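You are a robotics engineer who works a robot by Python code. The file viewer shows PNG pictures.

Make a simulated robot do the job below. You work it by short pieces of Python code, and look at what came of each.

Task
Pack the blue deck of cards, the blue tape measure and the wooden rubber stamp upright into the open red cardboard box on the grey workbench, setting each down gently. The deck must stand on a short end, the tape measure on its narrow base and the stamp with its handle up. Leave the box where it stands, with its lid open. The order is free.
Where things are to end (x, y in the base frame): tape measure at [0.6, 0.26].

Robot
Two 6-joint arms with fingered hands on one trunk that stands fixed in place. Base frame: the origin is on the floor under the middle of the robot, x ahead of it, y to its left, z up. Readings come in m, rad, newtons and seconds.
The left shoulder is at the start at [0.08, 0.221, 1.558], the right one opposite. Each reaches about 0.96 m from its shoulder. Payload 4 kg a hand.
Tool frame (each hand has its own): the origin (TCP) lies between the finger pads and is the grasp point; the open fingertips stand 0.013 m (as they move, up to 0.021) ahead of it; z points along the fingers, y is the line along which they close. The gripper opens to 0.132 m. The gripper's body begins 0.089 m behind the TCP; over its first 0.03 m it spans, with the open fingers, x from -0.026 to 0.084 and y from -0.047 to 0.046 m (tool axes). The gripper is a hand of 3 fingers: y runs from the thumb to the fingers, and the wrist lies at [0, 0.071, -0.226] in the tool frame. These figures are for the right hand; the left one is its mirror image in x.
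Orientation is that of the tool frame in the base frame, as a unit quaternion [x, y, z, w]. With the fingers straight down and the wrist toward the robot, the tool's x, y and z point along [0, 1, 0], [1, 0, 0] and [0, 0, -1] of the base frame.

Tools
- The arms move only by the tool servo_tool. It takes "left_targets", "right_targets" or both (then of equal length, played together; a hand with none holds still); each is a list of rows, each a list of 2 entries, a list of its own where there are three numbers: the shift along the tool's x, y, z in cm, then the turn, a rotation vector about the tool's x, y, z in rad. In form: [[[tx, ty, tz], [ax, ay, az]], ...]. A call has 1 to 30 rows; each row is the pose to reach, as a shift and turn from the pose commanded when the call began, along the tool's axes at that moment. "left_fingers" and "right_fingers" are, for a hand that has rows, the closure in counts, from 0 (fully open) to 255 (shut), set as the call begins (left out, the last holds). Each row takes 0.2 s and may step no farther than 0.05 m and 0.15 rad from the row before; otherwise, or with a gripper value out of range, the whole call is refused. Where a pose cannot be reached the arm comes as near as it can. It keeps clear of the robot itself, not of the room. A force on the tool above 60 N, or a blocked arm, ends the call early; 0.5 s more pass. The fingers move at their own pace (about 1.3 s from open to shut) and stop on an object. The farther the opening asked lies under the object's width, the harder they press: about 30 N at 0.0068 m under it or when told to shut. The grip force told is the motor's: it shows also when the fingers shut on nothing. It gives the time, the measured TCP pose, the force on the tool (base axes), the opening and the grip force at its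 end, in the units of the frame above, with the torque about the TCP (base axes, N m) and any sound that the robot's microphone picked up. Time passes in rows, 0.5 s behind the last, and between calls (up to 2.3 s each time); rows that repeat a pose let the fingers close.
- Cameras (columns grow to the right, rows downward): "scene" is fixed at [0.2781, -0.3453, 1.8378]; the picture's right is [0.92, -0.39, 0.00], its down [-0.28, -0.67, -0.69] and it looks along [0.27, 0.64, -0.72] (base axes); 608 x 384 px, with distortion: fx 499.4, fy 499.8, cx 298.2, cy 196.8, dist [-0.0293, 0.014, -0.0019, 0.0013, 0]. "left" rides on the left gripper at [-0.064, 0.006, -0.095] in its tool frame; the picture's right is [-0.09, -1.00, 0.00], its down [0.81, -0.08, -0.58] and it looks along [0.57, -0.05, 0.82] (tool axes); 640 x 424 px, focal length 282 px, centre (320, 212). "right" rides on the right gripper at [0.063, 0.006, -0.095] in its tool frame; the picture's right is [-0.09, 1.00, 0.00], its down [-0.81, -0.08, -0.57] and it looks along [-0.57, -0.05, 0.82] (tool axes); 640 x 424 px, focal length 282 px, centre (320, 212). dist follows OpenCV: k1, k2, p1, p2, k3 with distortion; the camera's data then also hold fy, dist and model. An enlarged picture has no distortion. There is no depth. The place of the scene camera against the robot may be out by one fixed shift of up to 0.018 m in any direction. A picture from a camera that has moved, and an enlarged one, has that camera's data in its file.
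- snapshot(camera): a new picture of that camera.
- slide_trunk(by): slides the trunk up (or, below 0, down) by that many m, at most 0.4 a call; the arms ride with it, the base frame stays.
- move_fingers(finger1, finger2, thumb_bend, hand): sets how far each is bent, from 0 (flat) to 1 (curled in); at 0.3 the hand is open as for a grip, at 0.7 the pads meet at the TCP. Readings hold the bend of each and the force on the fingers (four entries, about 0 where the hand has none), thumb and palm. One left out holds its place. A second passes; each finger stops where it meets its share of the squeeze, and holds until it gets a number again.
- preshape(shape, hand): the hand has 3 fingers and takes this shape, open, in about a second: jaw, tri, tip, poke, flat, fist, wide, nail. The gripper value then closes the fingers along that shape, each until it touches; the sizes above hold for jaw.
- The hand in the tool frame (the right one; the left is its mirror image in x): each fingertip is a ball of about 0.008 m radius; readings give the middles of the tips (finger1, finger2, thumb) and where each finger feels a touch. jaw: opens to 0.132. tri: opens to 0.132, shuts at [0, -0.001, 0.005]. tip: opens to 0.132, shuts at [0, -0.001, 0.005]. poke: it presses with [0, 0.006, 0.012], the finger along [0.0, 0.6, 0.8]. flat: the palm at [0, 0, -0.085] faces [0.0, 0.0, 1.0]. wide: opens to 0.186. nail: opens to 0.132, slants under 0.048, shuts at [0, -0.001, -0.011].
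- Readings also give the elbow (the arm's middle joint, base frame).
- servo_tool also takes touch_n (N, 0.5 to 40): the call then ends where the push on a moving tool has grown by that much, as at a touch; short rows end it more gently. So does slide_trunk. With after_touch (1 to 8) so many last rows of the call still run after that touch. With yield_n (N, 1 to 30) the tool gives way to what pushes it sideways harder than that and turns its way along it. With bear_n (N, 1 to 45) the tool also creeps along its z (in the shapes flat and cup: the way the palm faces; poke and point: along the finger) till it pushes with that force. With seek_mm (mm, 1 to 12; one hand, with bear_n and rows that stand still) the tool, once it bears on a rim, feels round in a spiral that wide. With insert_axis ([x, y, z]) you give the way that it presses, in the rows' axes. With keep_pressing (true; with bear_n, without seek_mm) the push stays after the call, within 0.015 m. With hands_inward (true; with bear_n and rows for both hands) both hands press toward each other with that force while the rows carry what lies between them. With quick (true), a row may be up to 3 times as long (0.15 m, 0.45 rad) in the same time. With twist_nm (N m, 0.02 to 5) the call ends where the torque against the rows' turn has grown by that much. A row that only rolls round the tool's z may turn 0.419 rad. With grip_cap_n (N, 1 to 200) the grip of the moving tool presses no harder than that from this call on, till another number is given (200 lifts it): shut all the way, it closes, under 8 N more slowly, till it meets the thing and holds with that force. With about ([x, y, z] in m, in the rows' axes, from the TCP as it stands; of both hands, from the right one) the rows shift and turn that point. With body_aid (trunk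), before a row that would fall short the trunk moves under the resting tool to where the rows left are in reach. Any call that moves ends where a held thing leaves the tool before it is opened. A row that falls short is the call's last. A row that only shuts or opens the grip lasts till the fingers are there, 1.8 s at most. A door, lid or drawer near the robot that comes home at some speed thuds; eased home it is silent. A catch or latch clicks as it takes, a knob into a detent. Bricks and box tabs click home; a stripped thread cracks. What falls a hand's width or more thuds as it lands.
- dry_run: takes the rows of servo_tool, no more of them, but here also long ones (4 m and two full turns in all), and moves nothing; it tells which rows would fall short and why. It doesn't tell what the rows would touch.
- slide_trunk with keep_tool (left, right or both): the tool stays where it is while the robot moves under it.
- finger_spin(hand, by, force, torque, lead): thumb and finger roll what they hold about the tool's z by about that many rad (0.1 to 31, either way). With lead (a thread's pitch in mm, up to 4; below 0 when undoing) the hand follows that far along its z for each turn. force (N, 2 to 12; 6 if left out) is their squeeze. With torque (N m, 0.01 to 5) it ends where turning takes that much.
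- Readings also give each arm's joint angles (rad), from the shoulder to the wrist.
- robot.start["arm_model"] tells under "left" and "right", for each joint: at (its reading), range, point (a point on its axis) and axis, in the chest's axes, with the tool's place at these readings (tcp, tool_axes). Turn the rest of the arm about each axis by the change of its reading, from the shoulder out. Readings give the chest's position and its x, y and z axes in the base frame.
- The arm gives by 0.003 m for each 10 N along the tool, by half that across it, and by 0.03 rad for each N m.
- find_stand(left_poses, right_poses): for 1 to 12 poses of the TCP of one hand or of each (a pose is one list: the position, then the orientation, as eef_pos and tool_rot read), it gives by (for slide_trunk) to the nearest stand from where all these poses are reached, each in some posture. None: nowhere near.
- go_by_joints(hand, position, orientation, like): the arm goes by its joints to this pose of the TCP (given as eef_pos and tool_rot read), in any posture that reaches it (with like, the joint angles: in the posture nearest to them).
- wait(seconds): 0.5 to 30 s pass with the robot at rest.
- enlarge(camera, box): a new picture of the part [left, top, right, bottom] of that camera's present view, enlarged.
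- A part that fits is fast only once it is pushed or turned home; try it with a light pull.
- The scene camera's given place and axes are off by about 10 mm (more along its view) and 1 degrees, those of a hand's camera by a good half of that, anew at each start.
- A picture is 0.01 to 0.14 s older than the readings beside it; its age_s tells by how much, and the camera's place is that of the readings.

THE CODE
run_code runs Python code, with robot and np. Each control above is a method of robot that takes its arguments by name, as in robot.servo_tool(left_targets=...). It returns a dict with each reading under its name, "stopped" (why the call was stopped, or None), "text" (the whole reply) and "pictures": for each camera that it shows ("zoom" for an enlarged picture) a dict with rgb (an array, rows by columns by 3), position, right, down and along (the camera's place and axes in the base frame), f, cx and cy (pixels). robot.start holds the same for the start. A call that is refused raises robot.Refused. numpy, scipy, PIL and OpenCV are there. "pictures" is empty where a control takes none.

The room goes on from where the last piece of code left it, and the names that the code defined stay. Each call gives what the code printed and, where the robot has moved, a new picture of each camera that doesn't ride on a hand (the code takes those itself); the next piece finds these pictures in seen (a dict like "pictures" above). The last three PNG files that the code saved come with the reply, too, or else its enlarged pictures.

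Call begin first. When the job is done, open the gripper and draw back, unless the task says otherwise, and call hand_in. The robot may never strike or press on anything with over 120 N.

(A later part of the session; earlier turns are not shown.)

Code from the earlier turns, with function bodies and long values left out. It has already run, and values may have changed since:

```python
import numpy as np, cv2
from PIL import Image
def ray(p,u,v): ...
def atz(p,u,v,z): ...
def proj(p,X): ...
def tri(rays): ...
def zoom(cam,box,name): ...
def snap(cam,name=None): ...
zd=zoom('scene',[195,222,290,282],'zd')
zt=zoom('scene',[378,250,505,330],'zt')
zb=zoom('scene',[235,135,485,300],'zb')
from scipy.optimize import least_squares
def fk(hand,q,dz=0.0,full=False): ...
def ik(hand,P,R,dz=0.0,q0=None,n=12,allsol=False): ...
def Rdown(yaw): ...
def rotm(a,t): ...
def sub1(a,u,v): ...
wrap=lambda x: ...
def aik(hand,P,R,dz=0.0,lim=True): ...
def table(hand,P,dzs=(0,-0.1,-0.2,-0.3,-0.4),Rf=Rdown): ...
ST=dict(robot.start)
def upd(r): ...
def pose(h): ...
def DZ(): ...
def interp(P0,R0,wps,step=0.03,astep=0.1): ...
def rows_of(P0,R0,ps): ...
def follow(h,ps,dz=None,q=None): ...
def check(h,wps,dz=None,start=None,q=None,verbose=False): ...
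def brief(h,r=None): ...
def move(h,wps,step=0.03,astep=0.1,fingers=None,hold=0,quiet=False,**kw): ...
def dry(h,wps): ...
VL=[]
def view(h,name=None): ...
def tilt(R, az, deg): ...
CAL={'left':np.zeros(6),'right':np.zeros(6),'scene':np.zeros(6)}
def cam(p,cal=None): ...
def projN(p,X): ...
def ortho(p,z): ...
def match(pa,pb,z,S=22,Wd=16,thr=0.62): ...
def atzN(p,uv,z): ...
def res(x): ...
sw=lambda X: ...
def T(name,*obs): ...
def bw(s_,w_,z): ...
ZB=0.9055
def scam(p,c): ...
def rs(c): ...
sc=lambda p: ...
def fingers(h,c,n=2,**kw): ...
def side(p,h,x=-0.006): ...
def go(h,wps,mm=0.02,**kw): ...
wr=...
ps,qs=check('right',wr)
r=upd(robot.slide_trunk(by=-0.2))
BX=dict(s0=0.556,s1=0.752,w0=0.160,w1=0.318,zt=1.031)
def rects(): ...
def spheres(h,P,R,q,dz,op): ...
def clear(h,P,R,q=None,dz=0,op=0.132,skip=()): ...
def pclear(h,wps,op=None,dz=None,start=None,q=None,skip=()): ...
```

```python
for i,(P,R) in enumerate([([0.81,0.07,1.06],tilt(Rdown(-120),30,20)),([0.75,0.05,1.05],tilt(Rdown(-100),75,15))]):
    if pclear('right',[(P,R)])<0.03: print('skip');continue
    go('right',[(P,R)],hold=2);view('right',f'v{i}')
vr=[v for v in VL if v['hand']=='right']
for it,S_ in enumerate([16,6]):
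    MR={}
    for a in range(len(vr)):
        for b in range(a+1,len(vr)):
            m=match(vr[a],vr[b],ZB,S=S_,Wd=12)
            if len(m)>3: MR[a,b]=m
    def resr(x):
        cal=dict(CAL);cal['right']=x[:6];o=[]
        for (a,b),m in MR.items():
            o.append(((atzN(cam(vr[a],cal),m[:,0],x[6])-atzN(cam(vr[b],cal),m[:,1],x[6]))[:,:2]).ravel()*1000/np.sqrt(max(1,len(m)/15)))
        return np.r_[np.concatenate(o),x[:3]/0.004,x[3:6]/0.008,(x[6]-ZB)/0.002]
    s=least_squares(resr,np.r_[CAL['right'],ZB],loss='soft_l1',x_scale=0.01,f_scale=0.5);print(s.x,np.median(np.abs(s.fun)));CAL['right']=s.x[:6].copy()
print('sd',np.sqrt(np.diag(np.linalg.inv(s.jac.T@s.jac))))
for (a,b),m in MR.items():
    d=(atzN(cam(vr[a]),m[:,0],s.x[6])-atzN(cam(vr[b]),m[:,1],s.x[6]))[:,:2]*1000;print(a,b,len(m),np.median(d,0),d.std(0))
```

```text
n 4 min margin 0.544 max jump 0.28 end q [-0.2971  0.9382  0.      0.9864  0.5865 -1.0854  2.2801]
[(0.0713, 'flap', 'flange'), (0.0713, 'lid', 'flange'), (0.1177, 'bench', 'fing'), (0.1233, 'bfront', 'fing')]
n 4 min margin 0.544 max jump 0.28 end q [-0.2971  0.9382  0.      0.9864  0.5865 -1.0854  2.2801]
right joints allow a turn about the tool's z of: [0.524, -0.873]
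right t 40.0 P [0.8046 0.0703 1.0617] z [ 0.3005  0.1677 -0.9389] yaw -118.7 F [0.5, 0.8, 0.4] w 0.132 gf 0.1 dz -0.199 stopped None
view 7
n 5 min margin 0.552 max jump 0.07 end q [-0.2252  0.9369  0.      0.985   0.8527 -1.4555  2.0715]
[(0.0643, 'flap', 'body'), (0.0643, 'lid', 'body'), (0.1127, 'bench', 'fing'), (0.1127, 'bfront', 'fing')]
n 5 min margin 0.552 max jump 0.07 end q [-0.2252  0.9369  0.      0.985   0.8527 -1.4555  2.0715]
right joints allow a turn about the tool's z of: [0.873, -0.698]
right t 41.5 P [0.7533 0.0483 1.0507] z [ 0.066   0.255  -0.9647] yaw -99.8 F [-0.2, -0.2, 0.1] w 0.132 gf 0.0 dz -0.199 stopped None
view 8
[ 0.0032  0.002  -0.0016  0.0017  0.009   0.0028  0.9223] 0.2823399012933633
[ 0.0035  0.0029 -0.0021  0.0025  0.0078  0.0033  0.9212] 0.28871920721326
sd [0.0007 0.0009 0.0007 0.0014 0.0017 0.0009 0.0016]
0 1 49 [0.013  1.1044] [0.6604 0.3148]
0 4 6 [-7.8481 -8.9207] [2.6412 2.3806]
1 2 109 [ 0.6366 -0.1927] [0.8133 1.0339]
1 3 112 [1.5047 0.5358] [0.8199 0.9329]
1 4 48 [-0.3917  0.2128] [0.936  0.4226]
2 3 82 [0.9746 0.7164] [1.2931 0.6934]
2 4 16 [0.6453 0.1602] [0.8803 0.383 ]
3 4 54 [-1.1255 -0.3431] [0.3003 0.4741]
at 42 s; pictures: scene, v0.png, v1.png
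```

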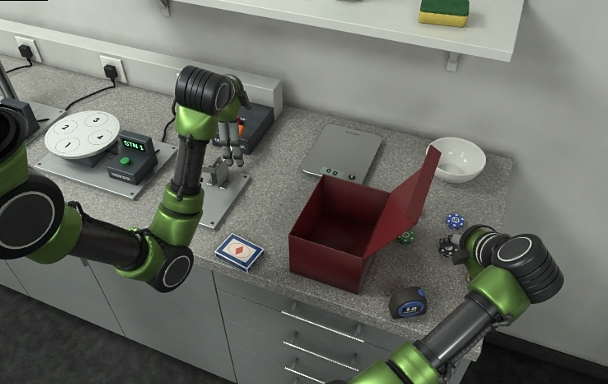

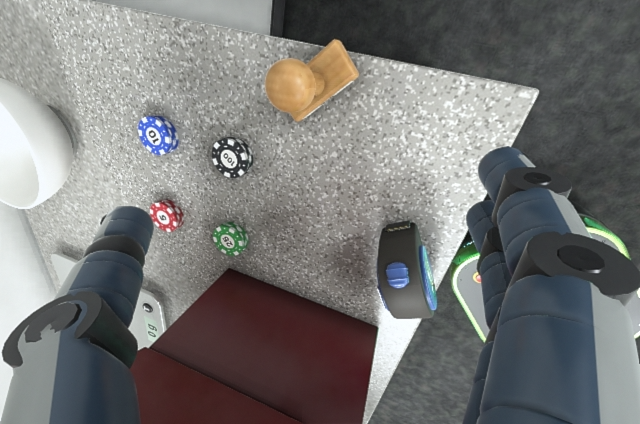

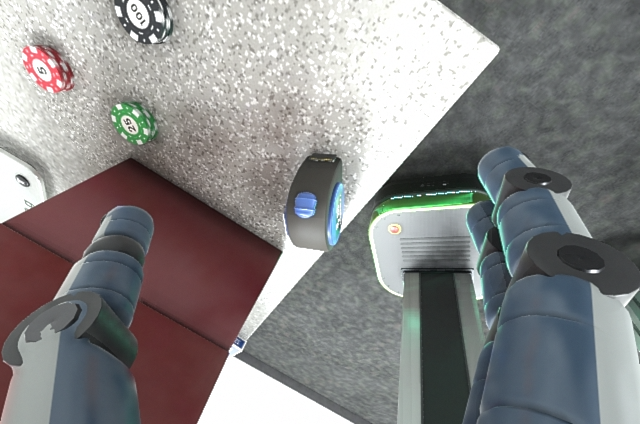

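```python
def T2(name,*obs,cal=None):
    X,e=tri([ray(cam(VL[i],cal),u,v) for i,u,v in obs]);print(name,X,'sw',sw(X),np.round(np.array(e)*1000,1));return X
nom=dict(CAL);nom['right']=np.zeros(6)
for c in [nom,CAL]:
    T2('box bot BR',(4,169,230),(5,301,292),(6,228,347),(7,230,268),(8,131,158),cal=c)
    T2('box bot FR',(4,298,254),(5,441,328),(7,377,326),(8,280,252),cal=c)
    T2('chip100',(4,118,136),(5,282,209),(6,262,260),(7,230,158),(8,139,12),cal=c)
    T2('bench corner',(4,334,20),(5,529,100),(7,535,92),(8,497,48),cal=c)
MR.pop((0,4),None)
def resr2(x):
    cal=dict(CAL);cal['right']=x[:6];o=[]
    cs=[cam(v,cal) for v in vr]
    for c in cs: c['f']=c['f']*(1+x[7])
    for (a,b),m in MR.items():
        o.append(((atzN(cs[a],m[:,0],x[6])-atzN(cs[b],m[:,1],x[6]))[:,:2]).ravel()*1000/np.sqrt(max(1,len(m)/15)))
    return np.r_[np.concatenate(o),x[:3]/0.01,x[3:6]/0.02,x[7]/0.02]
s=least_squares(resr2,np.r_[CAL['right'],ZB,0],loss='soft_l1',x_scale=0.01,f_scale=0.5);print(s.x,np.median(np.abs(s.fun)))
for v in vr: print(v['age_s'],v['R'].T@(v['position']-v['P']),v['R'].T@v['along'])
```

```text
box bot BR [0.7583 0.2972 0.928 ] sw [0.7463 0.326  0.928 ] [1.1 1.9 1.3 2.2 1.2]
box bot FR [0.6197 0.1696 0.9207] sw [0.5581 0.3183 0.9207] [0.2 1.7 1.1 2.7]
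chip100 [0.8595 0.19   0.9373] sw [0.7421 0.4734 0.9373] [1.7 2.5 0.7 0.8 1.4]
bench corner [ 0.778  -0.0403  0.912 ] sw [0.5216 0.5786 0.912 ] [3.3 1.7 2.5 2. ]
box bot BR [0.7538 0.2937 0.9267] sw [0.7407 0.3253 0.9267] [1.7 0.9 0.9 2.1 0.9]
box bot FR [0.615  0.1652 0.9213] sw [0.5517 0.3181 0.9213] [0.3 0.9 0.9 1.4]
chip100 [0.8553 0.1849 0.9381] sw [0.7355 0.4741 0.9381] [1.2 2.2 0.9 1.  0.9]
bench corner [ 0.7742 -0.0449  0.917 ] sw [0.5157 0.5792 0.917 ] [2.6 0.7 2.9 0.4]
[ 0.0034  0.0032 -0.0049  0.0012  0.0074  0.0035  0.9229  0.0072] 0.2586983317084693
0.032 [ 0.0632  0.0036 -0.0955] [-0.572  -0.0522  0.8187]
0.048 [ 0.064   0.0048 -0.0953] [-0.5713 -0.0532  0.819 ]
0.03 [ 0.0635  0.0042 -0.0946] [-0.5731 -0.053   0.8178]
0.05 [ 0.0641  0.0064 -0.0926] [-0.5734 -0.0534  0.8175]
0.029 [ 0.0628  0.0056 -0.0938] [-0.5717 -0.0536  0.8187]
at 42 s; pictures: none, as the robot has not moved
```

```python
Rt=tilt(Rdown(-125),30,12)
wps=[([0.775,0.035,1.03],Rt),([0.775,0.035,0.96],Rt)]
pclear('right',wps,op=0.02)
go('right',wps[:1],fingers=220,hold=4);go('right',wps[1:])
r=move('right',[([0.775,0.035,0.91],Rt)],step=0.003,touch_n=2.5)
P,R=pose('right');tips=P+np.array(ST['right_fingertips'])@R.T;print(tips,tips[:,2]-0.008,ST['right_finger forces'])
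view('right','v0')
```

```text
n 8 min margin 0.568 max jump 0.08 end q [-0.2779  0.8057  0.      0.9934  0.5274 -1.0674  2.3468]
[(0.0371, 'bench', 'fing'), (0.0515, 'bfront', 'fing'), (0.0715, 'flap', 'body'), (0.0715, 'lid', 'body')]
n 5 min margin 0.568 max jump 0.08 end q [-0.2779  0.8552  0.      1.1073  0.4906 -1.2102  2.4344]
right joints allow a turn about the tool's z of: [0.349, -1.047]
right t 43.9 P [0.7733 0.0367 1.0289] z [ 0.1763  0.1031 -0.9789] yaw -124.4 F [0.4, 0.1, -0.2] w 0.0172 gf 0.0 dz -0.199 stopped None
n 3 min margin 0.593 max jump 0.06 end q [-0.2779  0.8057  0.      0.9934  0.5274 -1.0674  2.3468]
right joints allow a turn about the tool's z of: [0.524, -0.873]
right t 46.0 P [0.7754 0.0337 0.9581] z [ 0.1763  0.1031 -0.9789] yaw -124.4 F [1.1, 0.2, 0.0] w 0.018 gf 0.1 dz -0.199 stopped None
right joints allow a turn about the tool's z of: [0.524, -0.698] | stopped in row 14 (right hand): the force on the tool changed by as much as was asked; the commanded pose now lies on the row's line, as far along as the tool got
right t 49.3 P [0.7754 0.0356 0.9289] z [ 0.1834  0.1045 -0.9775] yaw -124.7 F [0.7, 0.4, 1.5] w 0.0181 gf 0.0 dz -0.199 stopped stopped in row 14 (right hand): the force on the tool changed by as much as was asked; the commanded pose now lies on the row's line, as far along as the tool got
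[[0.7777 0.0156 0.9218]
 [0.7573 0.0293 0.9197]
 [0.7867 0.0499 0.9274]] [0.9138 0.9117 0.9194] [0.0, 1.0, 0.0, 0.0, 0.0, 0.0]
view 9
at 49 s; pictures: scene, v0.png
```

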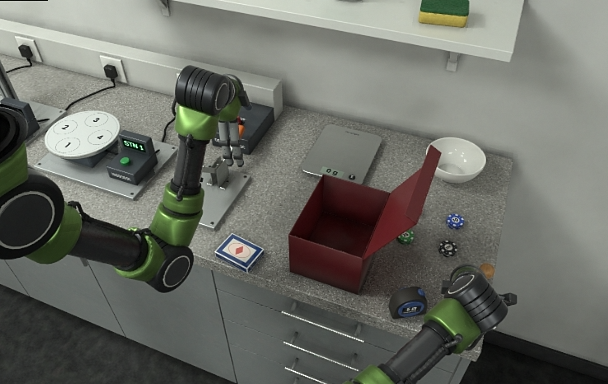

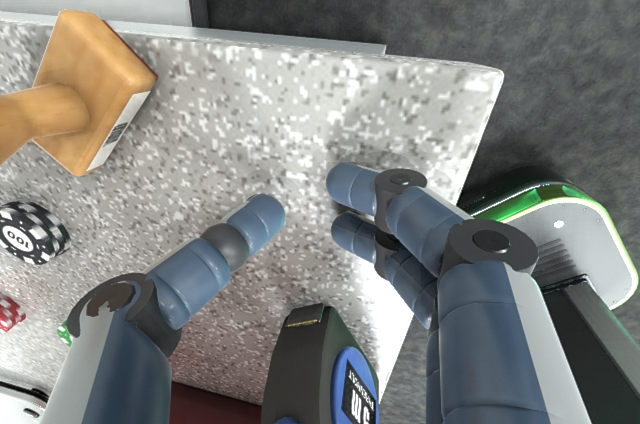

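```python
ZB=0.912
p=VL[9];tips9=np.array([[0.012,0.0173,0.005],[-0.012,0.0173,0.005],[0,-0.0183,0.004]]);print(ST['right_fingertips'])
go('right',[([0.775,0.035,1.02],Rt)],hold=2)
view('right','v0')
def tipimg(p,tips,cal=None):
    c=cam(p,cal);im=cv2.resize(p['rgb'],None,fx=3,fy=3,interpolation=cv2.INTER_CUBIC)
    for t in tips:
        X=p['P']+p['R']@t;d=X-c['position'];d/=np.linalg.norm(d);a=np.cross(d,[1,0,0]);a/=np.linalg.norm(a);b=np.cross(d,a)
        for th in np.linspace(0,6.28,40):
            u=proj(c,X+0.008*(a*np.cos(th)+b*np.sin(th)))*3+1;cv2.circle(im,(int(u[0]),int(u[1])),1,(255,0,0),-1)
    return im
Image.fromarray(np.vstack([tipimg(VL[10],tips9,nom)[400:800,400:1600],tipimg(VL[8],np.array([[0.012,0.074,0.005],[-0.012,0.074,0.005],[0,-0.075,0.004]]),nom)[400:800,400-100:1600+100][:,np.r_[0:600,800:1400]]])).save('tips.png')
```

```text
[[0.0128, 0.0162, 0.0053], [-0.0118, 0.017, 0.005], [0.0007, -0.0176, 0.005]]
n 4 min margin 0.579 max jump 0.05 end q [-0.2779  0.8461  0.      1.0947  0.4946 -1.191   2.4234]
right joints allow a turn about the tool's z of: [0.349, -1.047]
right t 50.7 P [0.7766 0.0352 1.0204] z [ 0.1776  0.1006 -0.9789] yaw -124.4 F [0.1, -0.1, 0.9] w 0.0176 gf 0.0 dz -0.199 stopped None
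view 10
at 51 s; pictures: scene, v0.png, tips.png
```

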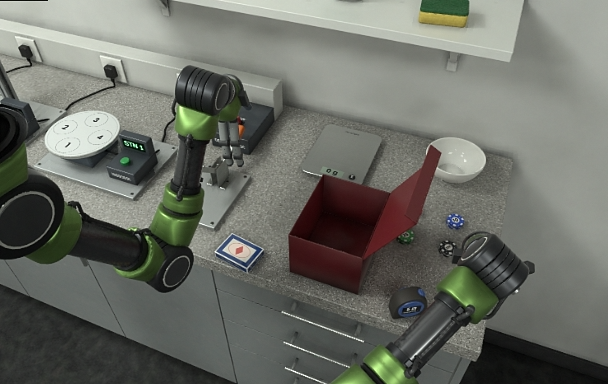

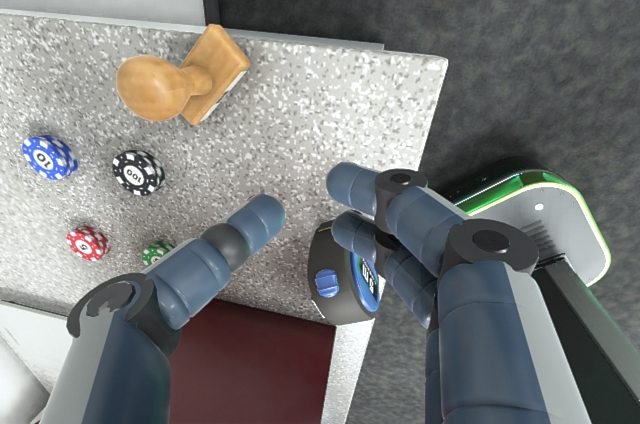

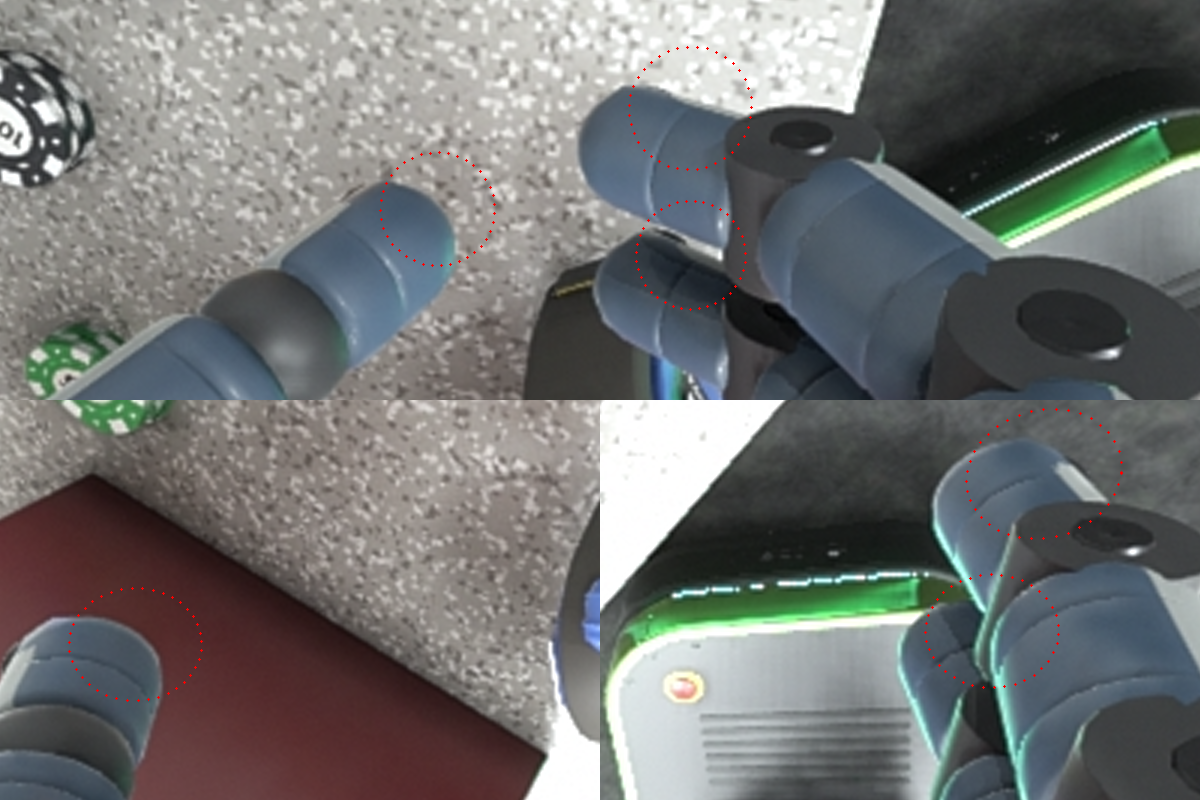

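```python
def mount(h):
    vs=[v for v in VL if v['hand']==h]
    pos=np.array([0.063 if h=='right' else -0.064,0.006,-0.095])
    pos=0.5*pos+0.5*np.mean([v['R'].T@(v['position']-v['P']) for v in vs],0)
    d={k:np.mean([v['R'].T@v[k] for v in vs],0) for k in['right','down','along']}
    return dict(position=pos,f=281.8,cx=320.,cy=212.,hand=h,**d)
TO=np.array([[0.012,0.074,0.005],[-0.012,0.074,0.005],[0,-0.075,0.004]])
TIPOBS={'right':[(tips9[0],(347.3,182.3)),(tips9[1],(350.3,229.7)),(tips9[2],(264.7,214)),(TO[0],(502.3,168)),(TO[1],(488,219.7)),(TO[2],(131.3,224.7))],
        'left':[(tips9[1],(280,180)),(tips9[0],(279,226)),(tips9[2],(360,211)),(TO[1],(133,169)),(TO[0],(149,218)),(TO[2],(489,221))]}
def calib(h,vs,S_=14):
    for S_ in [S_,6]:
        M={}
        for a in range(len(vs)):
            for b in range(a+1,len(vs)):
                m=match(vs[a],vs[b],ZB,S=S_,Wd=12)
                if len(m)>10: M[a,b]=m
        mt=mount(h)
        def f(x,rob=True):
            cal=dict(CAL);cs=[]
            for i,v in enumerate(vs):
                cal[h]=x[:6]+x[6+6*i:12+6*i];cs.append(cam(v,cal))
            o=[]
            for (a,b),m in M.items():
                d=((atzN(cs[a],m[:,0],ZB)-atzN(cs[b],m[:,1],ZB))[:,:2]).ravel()*1000/0.4
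                o.append(d/(1+(d/3)**2)**0.35/np.sqrt(max(1,len(m)/20)))
            cal[h]=x[:6];c=cam(mt,cal)
            tp=np.concatenate([(proj(c,t)-uv)/2.0 for t,uv in TIPOBS[h]])
            return np.r_[np.concatenate(o),x[:3]/0.006,x[3:6]/0.01,(x[6:].reshape(-1,6)/([0.0008]*3+[0.002]*3)).ravel(),tp]
        s=least_squares(f,np.r_[CAL[h],np.zeros(6*len(vs))],x_scale=0.005);CAL[h]=s.x[:6].copy()
    print(h,s.x[:6],'tips',s.fun[-12:]*2,'med',np.median(np.abs(s.fun))*0.4,{k:len(m) for k,m in M.items()});print(s.x[6:].reshape(-1,6)*1000)
calib('right',[v for v in VL if v['hand']=='right'])
calib('left',[v for v in VL if v['hand']=='left'])
```

```text
right [ 0.0057 -0.0047  0.0034 -0.0013 -0.002   0.0027] tips [ 1.6599 -1.5452  0.7359  0.2134 -1.7725  1.1158  0.7043 -0.2466 -0.8782  0.0446 -1.4778  0.9299] med 0.03019039608418809 {(0, 1): 77, (0, 2): 45, (0, 3): 54, (0, 4): 32, (0, 5): 16, (0, 6): 54, (1, 2): 104, (1, 3): 116, (1, 4): 44, (1, 5): 25, (1, 6): 70, (2, 3): 82, (2, 4): 45, (2, 5): 20, (2, 6): 39, (3, 4): 54, (3, 5): 24, (3, 6): 46, (4, 5): 14, (4, 6): 27, (5, 6): 14}
[[ 0.464  -0.1786  0.5042 -0.2615  1.0419  0.1445]
 [-0.1293  0.3526  0.4295 -0.4229  1.8436 -0.9588]
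 [ 0.4937 -0.2277  0.4591 -0.2034 -0.0993 -1.6255]
 [-0.8717  0.6009 -0.5869  0.3824 -0.9202  0.0144]
 [ 0.2027  0.1762 -0.5603  0.4833 -0.8263  0.133 ]
 [-0.2681 -0.3203  0.2254  0.9611 -0.1532  1.3126]
 [ 0.5247 -0.6163  0.3298 -0.8677 -0.4727  1.3032]]
left [-0.0006 -0.0037 -0.003  -0.0047  0.0094  0.0046] tips [-0.0881 -0.6251  0.2492  0.0768  2.0419  0.3652  0.9437 -1.035   0.55   -0.7211 -1.2601 -0.533 ] med 0.028300498698066258 {(0, 1): 71, (0, 2): 111, (0, 3): 34, (1, 2): 78, (1, 3): 30, (2, 3): 71}
[[-0.0206 -0.0787  0.2025 -0.6661 -2.1135  0.7613]
 [-0.3091  1.1101 -0.04   -0.7371  1.3052 -0.4213]
 [ 0.3097  1.0022 -0.8406 -0.1277  0.0547 -0.2193]
 [-0.9423 -1.1403  0.1737  0.6551  0.4145 -0.24  ]]
at 51 s; pictures: none, as the robot has not moved
```

```python
D1=T2('deck a',(0,273,47),(1,420,93));D2=T2('deck b',(0,341,89),(1,431,166),(2,299,21));D3=T2('deck c',(0,294,170),(1,333,196),(2,217,92));D4=T2('deck d',(0,235,140),(1,308,135),(2,154,19))
B1=T2('box top FL',(0,233,292),(1,226,306),(3,109,68));B2=T2('box top BL',(0,430,337),(1,353,408),(2,296,319),(3,426,129));B3=T2('box top BR',(0,362,399),(2,201,377),(3,366,307))
T2('box bot FL',(0,258,209),(1,259,201),(2,161,125));T2('box bot BL',(0,399,250),(1,344,306),(2,301,234))
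T2('box bot BR',(4,169,230),(5,301,292),(6,228,347),(7,230,268),(8,131,158))
T2('box bot FR',(4,298,254),(5,441,328),(7,377,326),(8,280,252),(10,336,326))
T2('box top FR',(4,264,346),(8,229,350))
T2('bench corner',(4,334,20),(5,529,100),(7,535,92),(8,497,48),(9,502,71),(10,446,60))
BALL=T2('ball',(4,105,69),(5,305,163),(6,334,248),(7,291,86),(10,152,88))
BTN=T2('tape button',(4,261,212),(5,432,291),(7,397,274),(8,305,204),(10,327,283))
c=cam(VL[10]);print('ball r',np.linalg.norm(BALL-c['position'])*33/282*np.cos(np.arctan(209/282)))
def crop(p,box,k=4): 
    return cv2.resize(p['rgb'][box[1]:box[3],box[0]:box[2]],None,fx=k,fy=k,interpolation=cv2.INTER_CUBIC)
Image.fromarray(np.vstack([np.hstack([crop(VL[4],(230,145,340,255)),crop(VL[7],(350,212,460,322)),crop(VL[8],(260,145,370,255))]),np.hstack([crop(VL[5],(390,222,500,332)),crop(VL[10],(290,215,400,325)),crop(VL[10],(150,20,260,130))])])).save('crops.png')
```

```text
deck a [0.3633 0.3866 0.9296] sw [ 0.5303 -0.0165  0.9296] [0.5 0.5]
deck b [0.4166 0.4248 0.9281] sw [ 0.5949 -0.0058  0.9281] [0.7 0.6 0.4]
deck c [0.4697 0.3501 0.9275] sw [0.5797 0.0845 0.9275] [1.1 0.8 0.3]
deck d [0.4165 0.313  0.9294] sw [0.5159 0.0732 0.9294] [0.5 0.2 0.3]
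box top FL [0.5058 0.2811 1.0368] sw [0.5564 0.1589 1.0368] [0.9 0.5 0.5]
box top BL [0.647  0.4199 1.0361] sw [0.7544 0.1606 1.0361] [2.5 1.3 1.3 0.1]
box top BR [0.7572 0.307  1.0363] sw [0.7525 0.3184 1.0363] [1.4 1.5 0.3]
box bot FL [0.505  0.2818 0.9109] sw [0.5563 0.1578 0.9109] [1.3 0.8 0.6]
box bot BL [0.644  0.4193 0.9136] sw [0.7519 0.1588 0.9136] [0.8 0.2 0.6]
box bot BR [0.7574 0.2988 0.9179] sw [0.7469 0.3243 0.9179] [1.8 1.2 1.5 2.7 0.9]
box bot FR [0.6179 0.1674 0.9129] sw [0.5553 0.3186 0.9129] [0.6 1.  1.5 2.2 1. ]
box top FR [0.6178 0.1652 1.0373] sw [0.5536 0.32   1.0373] [2.2 2.2]
bench corner [ 0.7767 -0.044   0.9064] sw [0.5181 0.5803 0.9064] [2.4 1.1 1.4 0.8 1.3 0.9]
ball [0.8655 0.0803 0.975 ] sw [0.6688 0.5552 0.975 ] [0.8 0.5 1.3 1.3 0.7]
tape button [0.7151 0.0858 0.9755] sw [0.5663 0.445  0.9755] [0.4 0.2 0.9 0.5 0.6]
ball r 0.016946907842004123
at 51 s; pictures: crops.png
```

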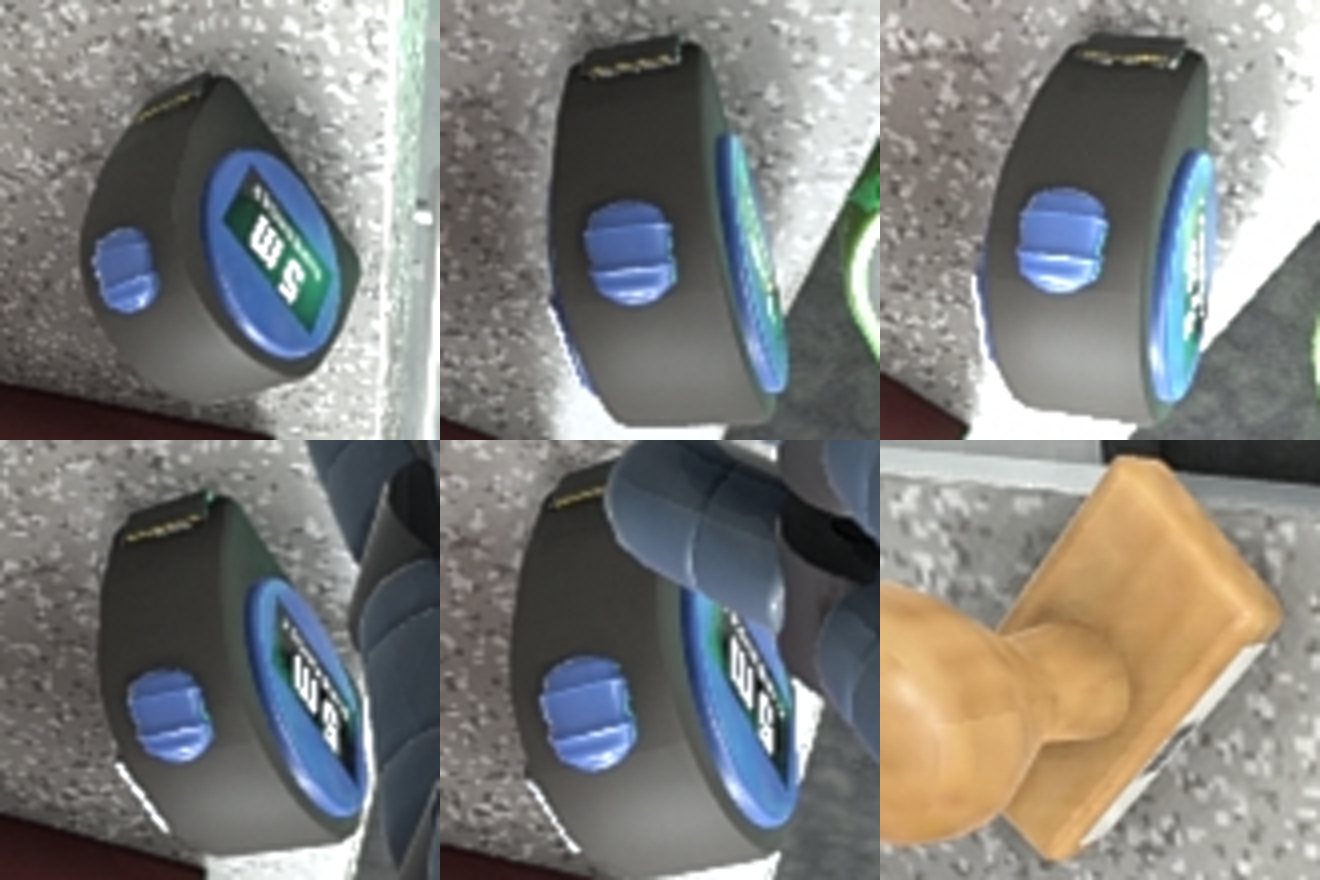

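```python
BX.update(s0=0.555,s1=0.753,w0=0.159,w1=0.319,zt=1.0365)
pts=[(zd,(125,190),np.r_[D1[:2],0.929]),(zd,(238,71),np.r_[D2[:2],0.929]),(zd,(442,173),np.r_[D3[:2],0.929]),(zd,(335,296),np.r_[D4[:2],0.929]),
 (zb,(138,232),B1),(zb,(218,92),B2),(zb,(374,134),B3),(zb,(141,317),np.r_[B1[:2],ZB]),(zb,(310,284),bw(0.555,0.319,1.0365)),(zb,(299,369),bw(0.555,0.319,ZB)),
 (zt,(518,101),BALL),(zt,(209,203),BTN)]
s2=least_squares(rs,np.zeros(6),x_scale=0.01);SC=s2.x;print(SC,np.linalg.norm(s2.fun[:-6].reshape(-1,3),axis=1))
c4=cam(VL[4])
for a,b in [((207,263),(285.5,198)),((112,280),(307,228.3)),((199,292),(291.8,186.3)),((114,306),(312.5,215)),((75,328),(319.5,210.5)),((224,303),(283,163.8))]:
    print(tri([ray(sc(zt),*a),ray(c4,*b)]),atz(c4,*b,ZB),atz(sc(zt),*a,ZB))
for i,uvs in [(7,[(350+(568-440)/4,212+62/4),(350+(698-440)/4,212+46/4)]),(8,[(260+(1064-880)/4,145+48/4),(260+(1203-880)/4,145+52/4)]),(9,[(284,318),(335,308)])]:
    print(i,[atz(cam(VL[i]),*uv,ZB+0.003) for uv in uvs])
print('stamp',[atz(sc(zt),*uv,ZB+0.02) for uv in [(420,121),(475,99),(560,201),(503,226)]])
print('stamp',[atz(cam(VL[10]),*uv,ZB+0.02) for uv in [(213,25),(250,62),(194,124)]],[atz(cam(VL[7]),*uv,ZB+0.02) for uv in [(337,40),(358,73),(297,119)]])
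for z in [1.16,1.17,1.18,1.19]: print('lid',z,[sw(atz(sc(zb),*uv,z)) for uv in [(437,203),(492,41),(407,184),(467,22)]])
```

```text
[ 0.0026 -0.0044 -0.0193  0.0245  0.0042  0.0108] [0.6554 0.4493 0.278  0.7541 0.7971 0.4574 1.9312 1.1108 2.4961 1.3381 0.8933 1.7226]
(array([0.706 , 0.0701, 0.9567]), [np.float64(2.2233938044046826e-05), np.float64(2.2233938044123957e-05)]) [0.6918 0.1097 0.912 ] [0.728  0.0919 0.912 ]
(array([0.6665, 0.0804, 0.9552]), [np.float64(0.0012547110307256654), np.float64(0.0012547110307255757)]) [0.6441 0.1225 0.912 ] [0.685  0.1005 0.912 ]
(array([0.7055, 0.0698, 0.9368]), [np.float64(0.0009247623146891213), np.float64(0.0009247623146890426)]) [0.6985 0.0908 0.912 ] [0.7169 0.0806 0.912 ]
(array([0.6681, 0.0772, 0.9383]), [np.float64(0.0010422651890904205), np.float64(0.001042265189090424)]) [0.6557 0.1007 0.912 ] [0.6791 0.0888 0.912 ]
(array([0.6573, 0.0855, 0.9147]), [np.float64(0.0008610389018116452), np.float64(0.0008610389018113536)]) [0.6561 0.0886 0.912 ] [0.658  0.0858 0.912 ]
(array([0.7236, 0.0723, 0.9152]), [np.float64(0.0020725250749548656), np.float64(0.002072525074954879)]) [0.7235 0.0771 0.912 ] [0.724  0.0717 0.912 ]
7 [array([0.7294, 0.0986, 0.915 ]), array([0.7212, 0.0705, 0.915 ])]
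8 [array([0.7277, 0.1016, 0.915 ]), array([0.7221, 0.0709, 0.915 ])]
9 [array([0.7268, 0.1033, 0.915 ]), array([0.7194, 0.0699, 0.915 ])]
stamp [array([0.8473, 0.1091, 0.932 ]), array([0.8777, 0.1097, 0.932 ]), array([0.8782, 0.0495, 0.932 ]), array([0.8472, 0.0485, 0.932 ])]
stamp [array([0.8775, 0.05  , 0.932 ]), array([0.85  , 0.0465, 0.932 ]), array([0.8504, 0.1077, 0.932 ])] [array([0.8776, 0.0495, 0.932 ]), array([0.8518, 0.0479, 0.932 ]), array([0.8513, 0.1061, 0.932 ])]
lid 1.16 [array([0.5726, 0.4038, 1.16  ]), array([0.778 , 0.4043, 1.16  ]), array([0.5834, 0.3779, 1.16  ]), array([0.7959, 0.3785, 1.16  ])]
lid 1.17 [array([0.5632, 0.4045, 1.17  ]), array([0.7655, 0.4049, 1.17  ]), array([0.5738, 0.3789, 1.17  ]), array([0.7831, 0.3795, 1.17  ])]
lid 1.18 [array([0.5538, 0.4051, 1.18  ]), array([0.7529, 0.4055, 1.18  ]), array([0.5642, 0.38  , 1.18  ]), array([0.7702, 0.3805, 1.18  ])]
lid 1.19 [array([0.5443, 0.4058, 1.19  ]), array([0.7404, 0.4061, 1.19  ]), array([0.5546, 0.381 , 1.19  ]), array([0.7574, 0.3815, 1.19  ])]
at 51 s; pictures: none, as the robot has not moved
```

```python
def rects():
    b=BX;o=[]
    R_=lambda n,a,u,v:o.append((n,np.array(a,float),np.array(u,float),np.array(v,float)))
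    L=b['s1']-b['s0'];W=b['w1']-b['w0'];H=b['zt']-ZB
    R_('front',(b['s0']+.002,b['w0'],ZB),(0,W,0),(0,0,H));R_('back',(b['s1']-.002,b['w0'],ZB),(0,W,0),(0,0,H))
    R_('leftw',(b['s0'],b['w0']+.002,ZB),(L,0,0),(0,0,H));R_('rightw',(b['s0'],b['w1']-.002,ZB),(L,0,0),(0,0,H))
    R_('lid',(b['s0'],b['w1'],b['zt']),(L,0,0),(0,0.086,0.1435));R_('flap',(b['s0'],0.405,1.18),(L,0,0),(0,-0.025,0.015))
    R_('bench',(0.517,-1.0,ZB),(0.62,0,0),(0,1.578,0));R_('bfront',(0.517,-1.0,ZB),(0,0,-0.9),(0,1.578,0))
    R_('shelf',(0.93,-1.0,1.26),(0.3,0,0),(0,1.55,0))
    return o
BALL=np.array([0.8645,0.0797,0.975]);bt=np.array([0,0.001,0.002])
def Rz(d): return rotm([0,0,1],np.radians(d))
def ev(h,P,R,dz,op,qref=None):
    s=aik(h,P,R,dz)
    if not s: return 'unreach'
    qref=np.array(ST[h+'_joint angles']) if qref is None else qref
    q,m=min(s,key=lambda a:np.abs(a[0]-qref).sum())
    return f"m={m:.2f} q4={q[3]:.2f} q7={q[6]:.2f} {clear(h,P,R,q,dz,op)[:2]}"
for psi in [-145,-135]:
  for tau in [5,20]:
    for t in [24,30]:
        Rg=tilt(Rdown(psi),tau,t);print(psi,tau,t,'grasp',ev('right',BALL-Rg@bt,Rg,-0.2,0.07))
        for d in [25,40]:
            Rp=Rz(d)@Rg;print('     place',d,ev('right',bw(0.703,0.208,0.977)-Rp@bt,Rp,-0.2,0.048))
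```

```text
-145 5 24 grasp m=0.29 q4=0.45 q7=2.72 [(0.0275, 'flap', 'wrist'), (0.0275, 'lid', 'wrist')]
     place 25 m=0.25 q4=0.89 q7=2.76 [(0.0089, 'back', 'fing'), (0.0162, 'leftw', 'prox')]
     place 40 m=0.71 q4=0.86 q7=2.29 [(0.0099, 'leftw', 'prox'), (0.0123, 'back', 'fing')]
-145 5 30 grasp m=0.28 q4=0.65 q7=2.73 [(0.0277, 'flap', 'wrist'), (0.0277, 'lid', 'wrist')]
     place 25 m=0.26 q4=0.98 q7=2.74 [(0.0099, 'back', 'fing'), (0.0125, 'leftw', 'body')]
     place 40 m=0.78 q4=0.96 q7=2.22 [(0.01, 'leftw', 'prox'), (0.0134, 'back', 'fing')]
-145 20 24 grasp m=0.42 q4=0.49 q7=2.59 [(0.0343, 'bench', 'fing'), (0.0497, 'flap', 'wrist')]
     place 25 m=0.31 q4=0.90 q7=2.69 [(0.0092, 'back', 'fing'), (0.0221, 'leftw', 'prox')]
     place 40 m=0.77 q4=0.80 q7=2.23 [(0.0125, 'back', 'fing'), (0.0159, 'leftw', 'prox')]
-145 20 30 grasp m=0.45 q4=0.67 q7=2.55 [(0.0303, 'bench', 'fing'), (0.0544, 'flap', 'wrist')]
     place 25 m=0.36 q4=1.00 q7=2.64 [(0.0105, 'back', 'fing'), (0.0223, 'leftw', 'prox')]
     place 40 m=0.85 q4=0.90 q7=2.15 [(0.0137, 'back', 'fing'), (0.0179, 'leftw', 'prox')]
-135 5 24 grasp m=0.35 q4=0.38 q7=2.35 [(0.0359, 'bench', 'fing'), (0.0383, 'flap', 'wrist')]
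     place 25 m=0.52 q4=0.87 q7=2.48 [(0.0081, 'leftw', 'prox'), (0.0106, 'back', 'fing')]
     place 40 m=0.77 q4=0.80 q7=2.06 [(0.0028, 'leftw', 'prox'), (0.0153, 'back', 'fing')]
-135 5 30 grasp m=0.59 q4=0.62 q7=2.36 [(0.0323, 'bench', 'fing'), (0.0365, 'flap', 'wrist')]
     place 25 m=0.56 q4=0.97 q7=2.44 [(0.0065, 'leftw', 'prox'), (0.0115, 'back', 'fing')]
     place 40 m=0.88 q4=0.92 q7=2.00 [(0.0028, 'leftw', 'prox'), (0.0163, 'back', 'fing')]
-135 20 24 grasp m=0.37 q4=0.41 q7=2.23 [(0.0345, 'bench', 'fing'), (0.0609, 'flap', 'wrist')]
     place 25 m=0.59 q4=0.88 q7=2.41 [(0.011, 'back', 'fing'), (0.0138, 'leftw', 'prox')]
     place 40 m=0.70 q4=0.74 q7=2.00 [(0.0086, 'leftw', 'prox'), (0.0157, 'back', 'fing')]
-135 20 30 grasp m=0.60 q4=0.63 q7=2.21 [(0.0306, 'bench', 'fing'), (0.0643, 'flap', 'wrist')]
     place 25 m=0.65 q4=0.97 q7=2.35 [(0.0122, 'back', 'fing'), (0.014, 'leftw', 'prox')]
     place 40 m=0.81 q4=0.85 q7=1.93 [(0.0105, 'leftw', 'prox'), (0.0168, 'back', 'fing')]
at 51 s; pictures: none, as the robot has not moved
```

```python
Rg=tilt(Rdown(-145),20,28);Pg=BALL-Rg@bt
wps=[(Pg-0.09*Rg[:,2],Rg),(Pg-0.045*Rg[:,2],Rg)]
pclear('right',wps,op=0.07)
go('right',wps,fingers=120,step=0.02,hold=2)
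p=view('right','v0')
def sphere_fit(p,r,guess,mask):
    c=cam(p);u=proj(c,guess);print('pred',u,'r px',r/np.linalg.norm(guess-c['position'])*c['f'])
def overlay(p,sph=(),lines=(),k=2,name='ov'):
    c=cam(p) if 'hand' in p else sc(p);im=cv2.resize(p['rgb'],None,fx=k,fy=k,interpolation=cv2.INTER_CUBIC)
    for X,r in sph:
        X=np.array(X);d=X-c['position'];d/=np.linalg.norm(d);a=np.cross(d,[1,0,0]);a/=np.linalg.norm(a);b=np.cross(d,a)
        for th in np.linspace(0,6.28,50):
            u=proj(c,X+r*(a*np.cos(th)+b*np.sin(th)))*k+(k-1)/2;cv2.circle(im,(int(u[0]),int(u[1])),1,(255,0,0),-1)
    for A,B in lines:
        for t in np.linspace(0,1,25):
            u=projN(c,np.array(A)*(1-t)+np.array(B)*t)[0]*k+(k-1)/2
            if np.abs(u).max()<5000: cv2.circle(im,(int(u[0]),int(u[1])),1,(255,255,0),-1)
    Image.fromarray(im).save(name+'.png')
P,R=pose('right');overlay(p,[(BALL,0.017)]+[(P+R@np.array(t),0.008) for t in ST['right_fingertips']],name='v0')
print(R.T@(BALL-P))
```

```text
n 7 min margin 0.234 max jump 0.11 end q [-0.3435  0.8639  0.      0.9327  0.2882 -0.6471  2.7046]
[(0.0488, 'flap', 'wrist'), (0.0488, 'lid', 'wrist'), (0.0714, 'bench', 'fing'), (0.0946, 'bfront', 'fing')]
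n 7 min margin 0.234 max jump 0.11 end q [-0.3435  0.8639  0.      0.9327  0.2882 -0.6471  2.7046]
right joints allow a turn about the tool's z of: [0.175, -1.222]
right t 52.7 P [0.8435 0.071  1.0175] z [ 0.4412  0.1615 -0.8828] yaw -143.3 F [-0.1, 0.2, 0.4] w 0.0692 gf 0.2 dz -0.199 stopped None
view 11
[-0.0009 -0.0003  0.0482]
at 53 s; pictures: scene, v0.png
```

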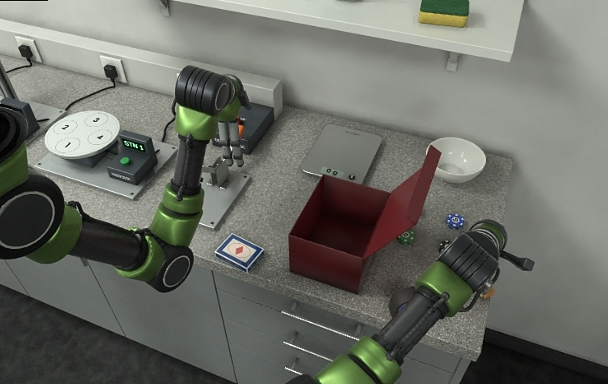

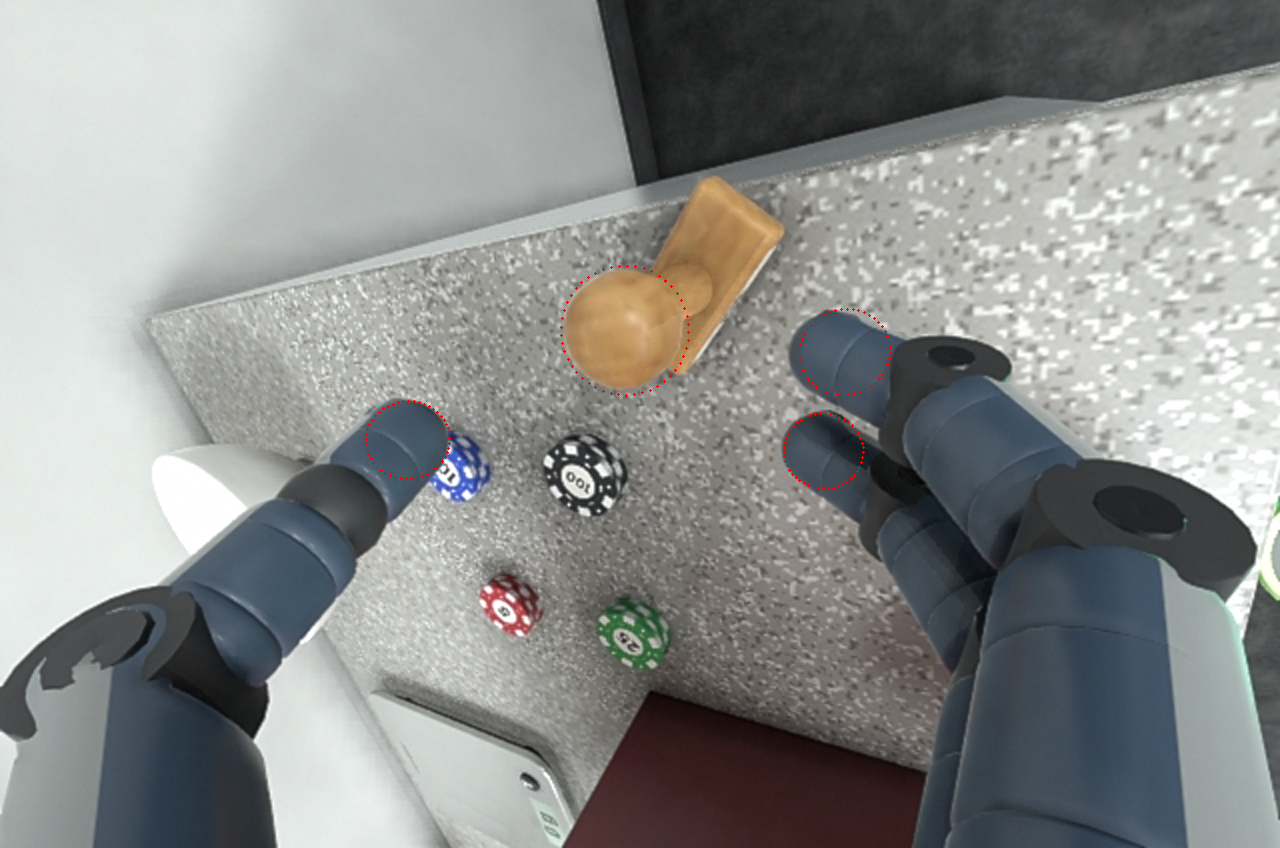

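```python
bt=np.array([0,0.0005,0.001]);Pg=BALL-Rg@bt
go('right',[(Pg,Rg)],step=0.01,hold=2,touch_n=4)
p=view('right','v0');P,R=pose('right');print(R.T@(BALL-P))
overlay(p,[(BALL,0.016)]+[(P+R@np.array(t),0.008) for t in ST['right_fingertips']],name='v0')
zh=zoom('scene',[440,200,560,330],'zh');zh2=zh
overlay(zh,[(P+R@np.array([0.063,0.006,-0.095]),0.005),(P+R@np.array([0.084,0.006,-0.105]),0.003),(P+R@np.array([0,0.071,-0.226]),0.06)],name='zh',k=2)
```

```text
n 2 min margin 0.347 max jump 0.19 end q [-0.3435  0.9679  0.      0.6127  0.4106 -0.4438  2.5623]
right joints allow a turn about the tool's z of: [0.0, -0.524]
right t 55.9 P [0.8651 0.0802 0.9764] z [ 0.4435  0.1622 -0.8815] yaw -143.3 F [-1.0, -1.4, 0.0] w 0.0692 gf 0.0 dz -0.199 stopped None
view 12
[-0.0001  0.0013  0.0009]
at 56 s; pictures: scene, v0.png, zh.png
```

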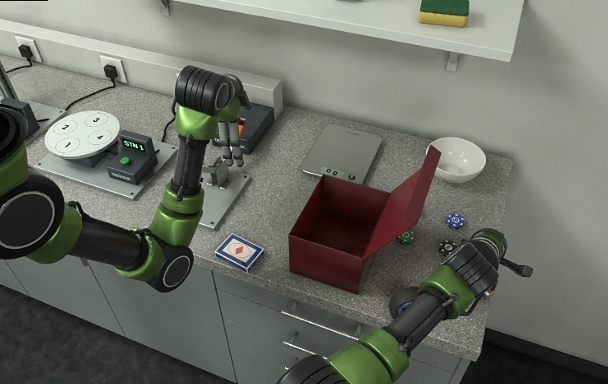

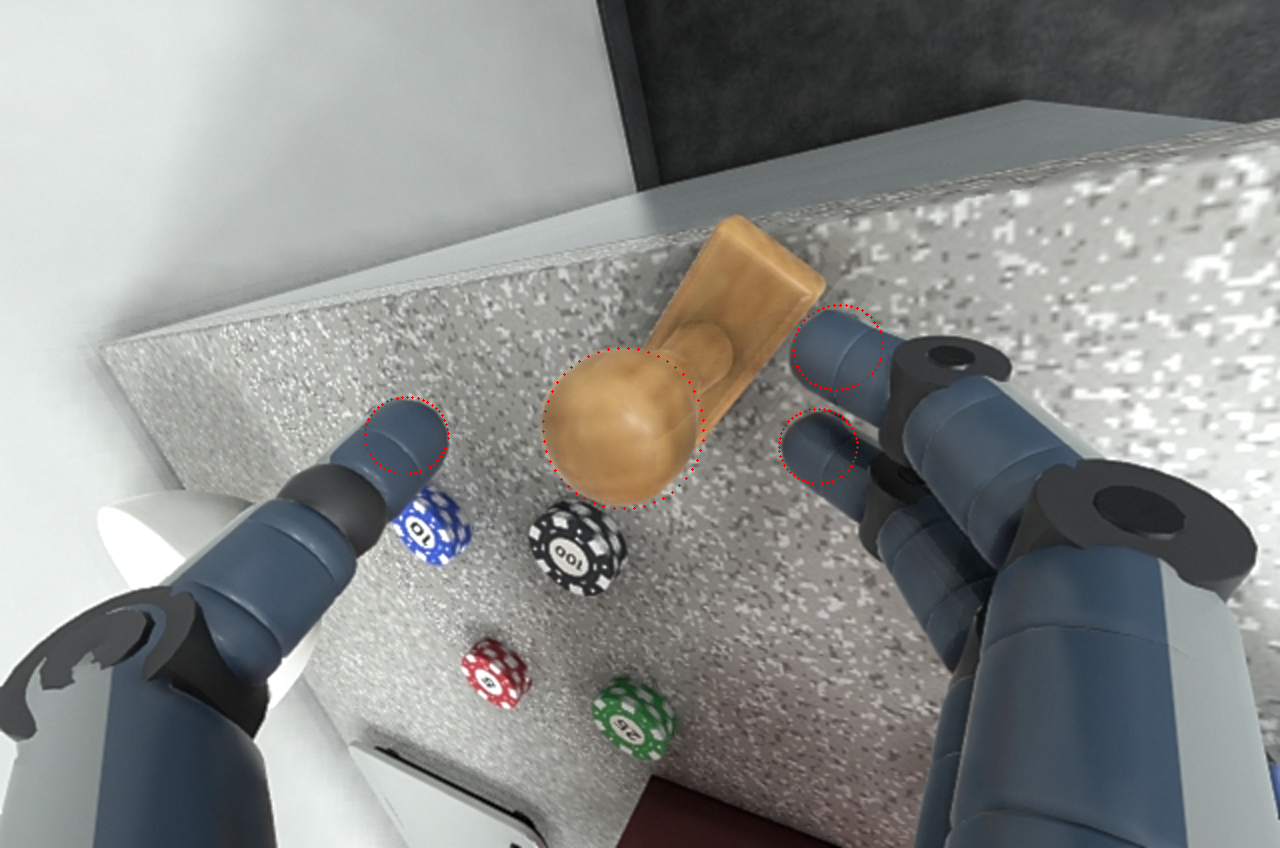

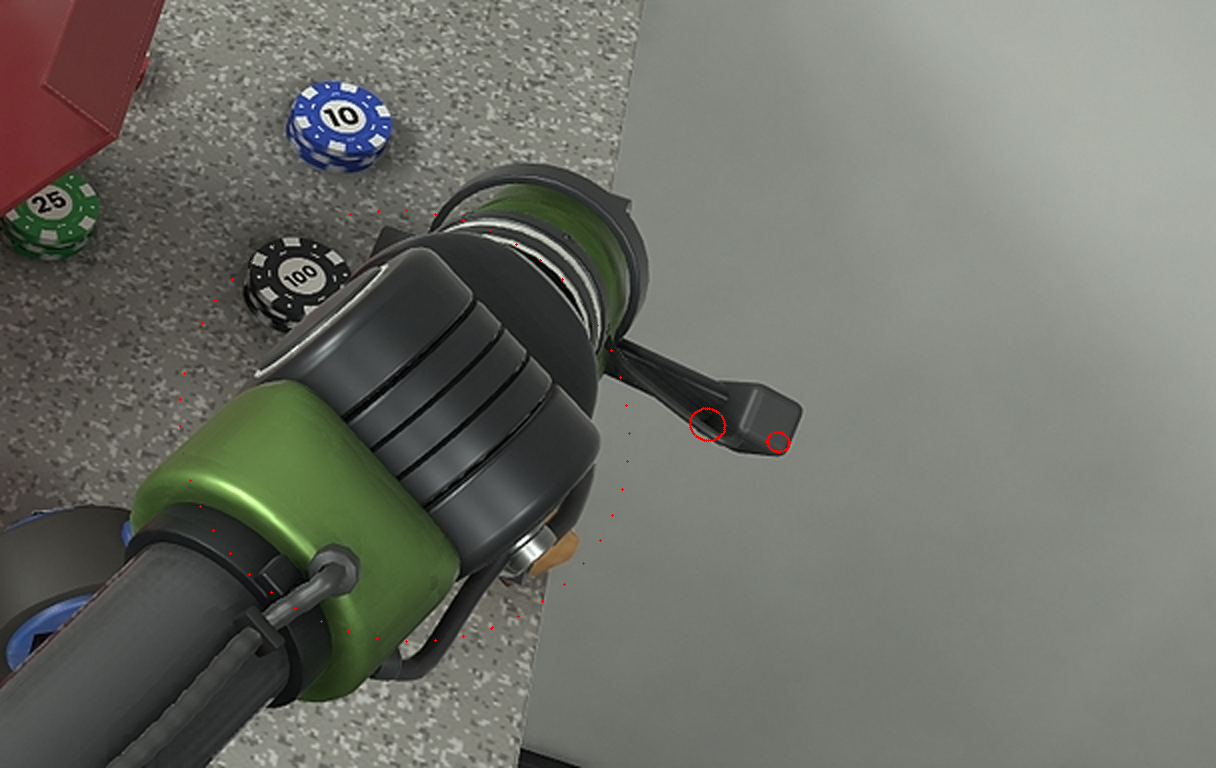

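```python
def fstate(h): print('w',ST[h+'_gripper_width'],'gf',ST[h+'_finger_force'],ST[h+'_finger forces'],ST[h+'_fingertips'],'F',ST[h+'_force'],ST[h+'_torque'])
def other(r): print([l for l in r['text'].split('\n') if not any(l.startswith(k) for k in ['left_','right_','time','trunk','chest'])])
r=fingers('right',175,3);fstate('right')
r=fingers('right',255,8,grip_cap_n=6);fstate('right');other(r)
r=fingers('right',255,4,grip_cap_n=12);fstate('right');other(r)
view('right','v0');Pgr,Rgr=pose('right')
go('right',[(Pgr+[0,0,0.02],Rg)],step=0.005,hold=3);fstate('right')
view('right','v1');
```

```text
w 0.0394 gf 0.0 [0.1, 0.0, 0.0, 0.0, 0.0, 0.0] [[0.0125, 0.0274, 0.0052], [-0.0117, 0.028, 0.0051], [0.0001, -0.0293, 0.0043]] F [0.2, 0.6, -0.4] [-0.04, 0.03, 0.03]
w 0.0233 gf 6.0 [2.2, 4.2, 0.0, 0.0, 6.2, 0.0] [[0.0117, 0.0199, 0.0054], [-0.0119, 0.0224, 0.0052], [0.0002, -0.0192, 0.004]] F [-0.4, 0.7, 1.3] [-0.01, 0.04, 0.0]
["right joints allow a turn about the tool's z of: [0.0, -0.524]"]
w 0.0225 gf 12.0 [4.7, 7.9, 0.1, 0.0, 12.3, 0.1] [[0.0117, 0.0199, 0.0054], [-0.0119, 0.0224, 0.0052], [0.0002, -0.0192, 0.004]] F [0.3, 0.5, 1.0] [0.0, 0.04, 0.0]
["right joints allow a turn about the tool's z of: [0.0, -0.524]"]
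view 13
n 1 min margin 0.386 max jump 0.03 end q [-0.3437  0.9626  0.      0.6821  0.363  -0.5031  2.6157]
right joints allow a turn about the tool's z of: [0.175, -0.698]
right t 62.8 P [0.8655 0.0811 0.9959] z [ 0.4412  0.1648 -0.8822] yaw -142.8 F [0.0, 0.5, -0.6] w 0.0226 gf 12.2 dz -0.199 stopped None
w 0.0226 gf 12.2 [5.0, 7.7, 0.0, 0.2, 12.2, 0.0] [[0.0117, 0.0199, 0.0054], [-0.0117, 0.0215, 0.0057], [0.0, -0.018, 0.0042]] F [0.0, 0.5, -0.6] [0.0, -0.01, 0.03]
view 14
at 63 s; pictures: scene, v0.png, v1.png
```

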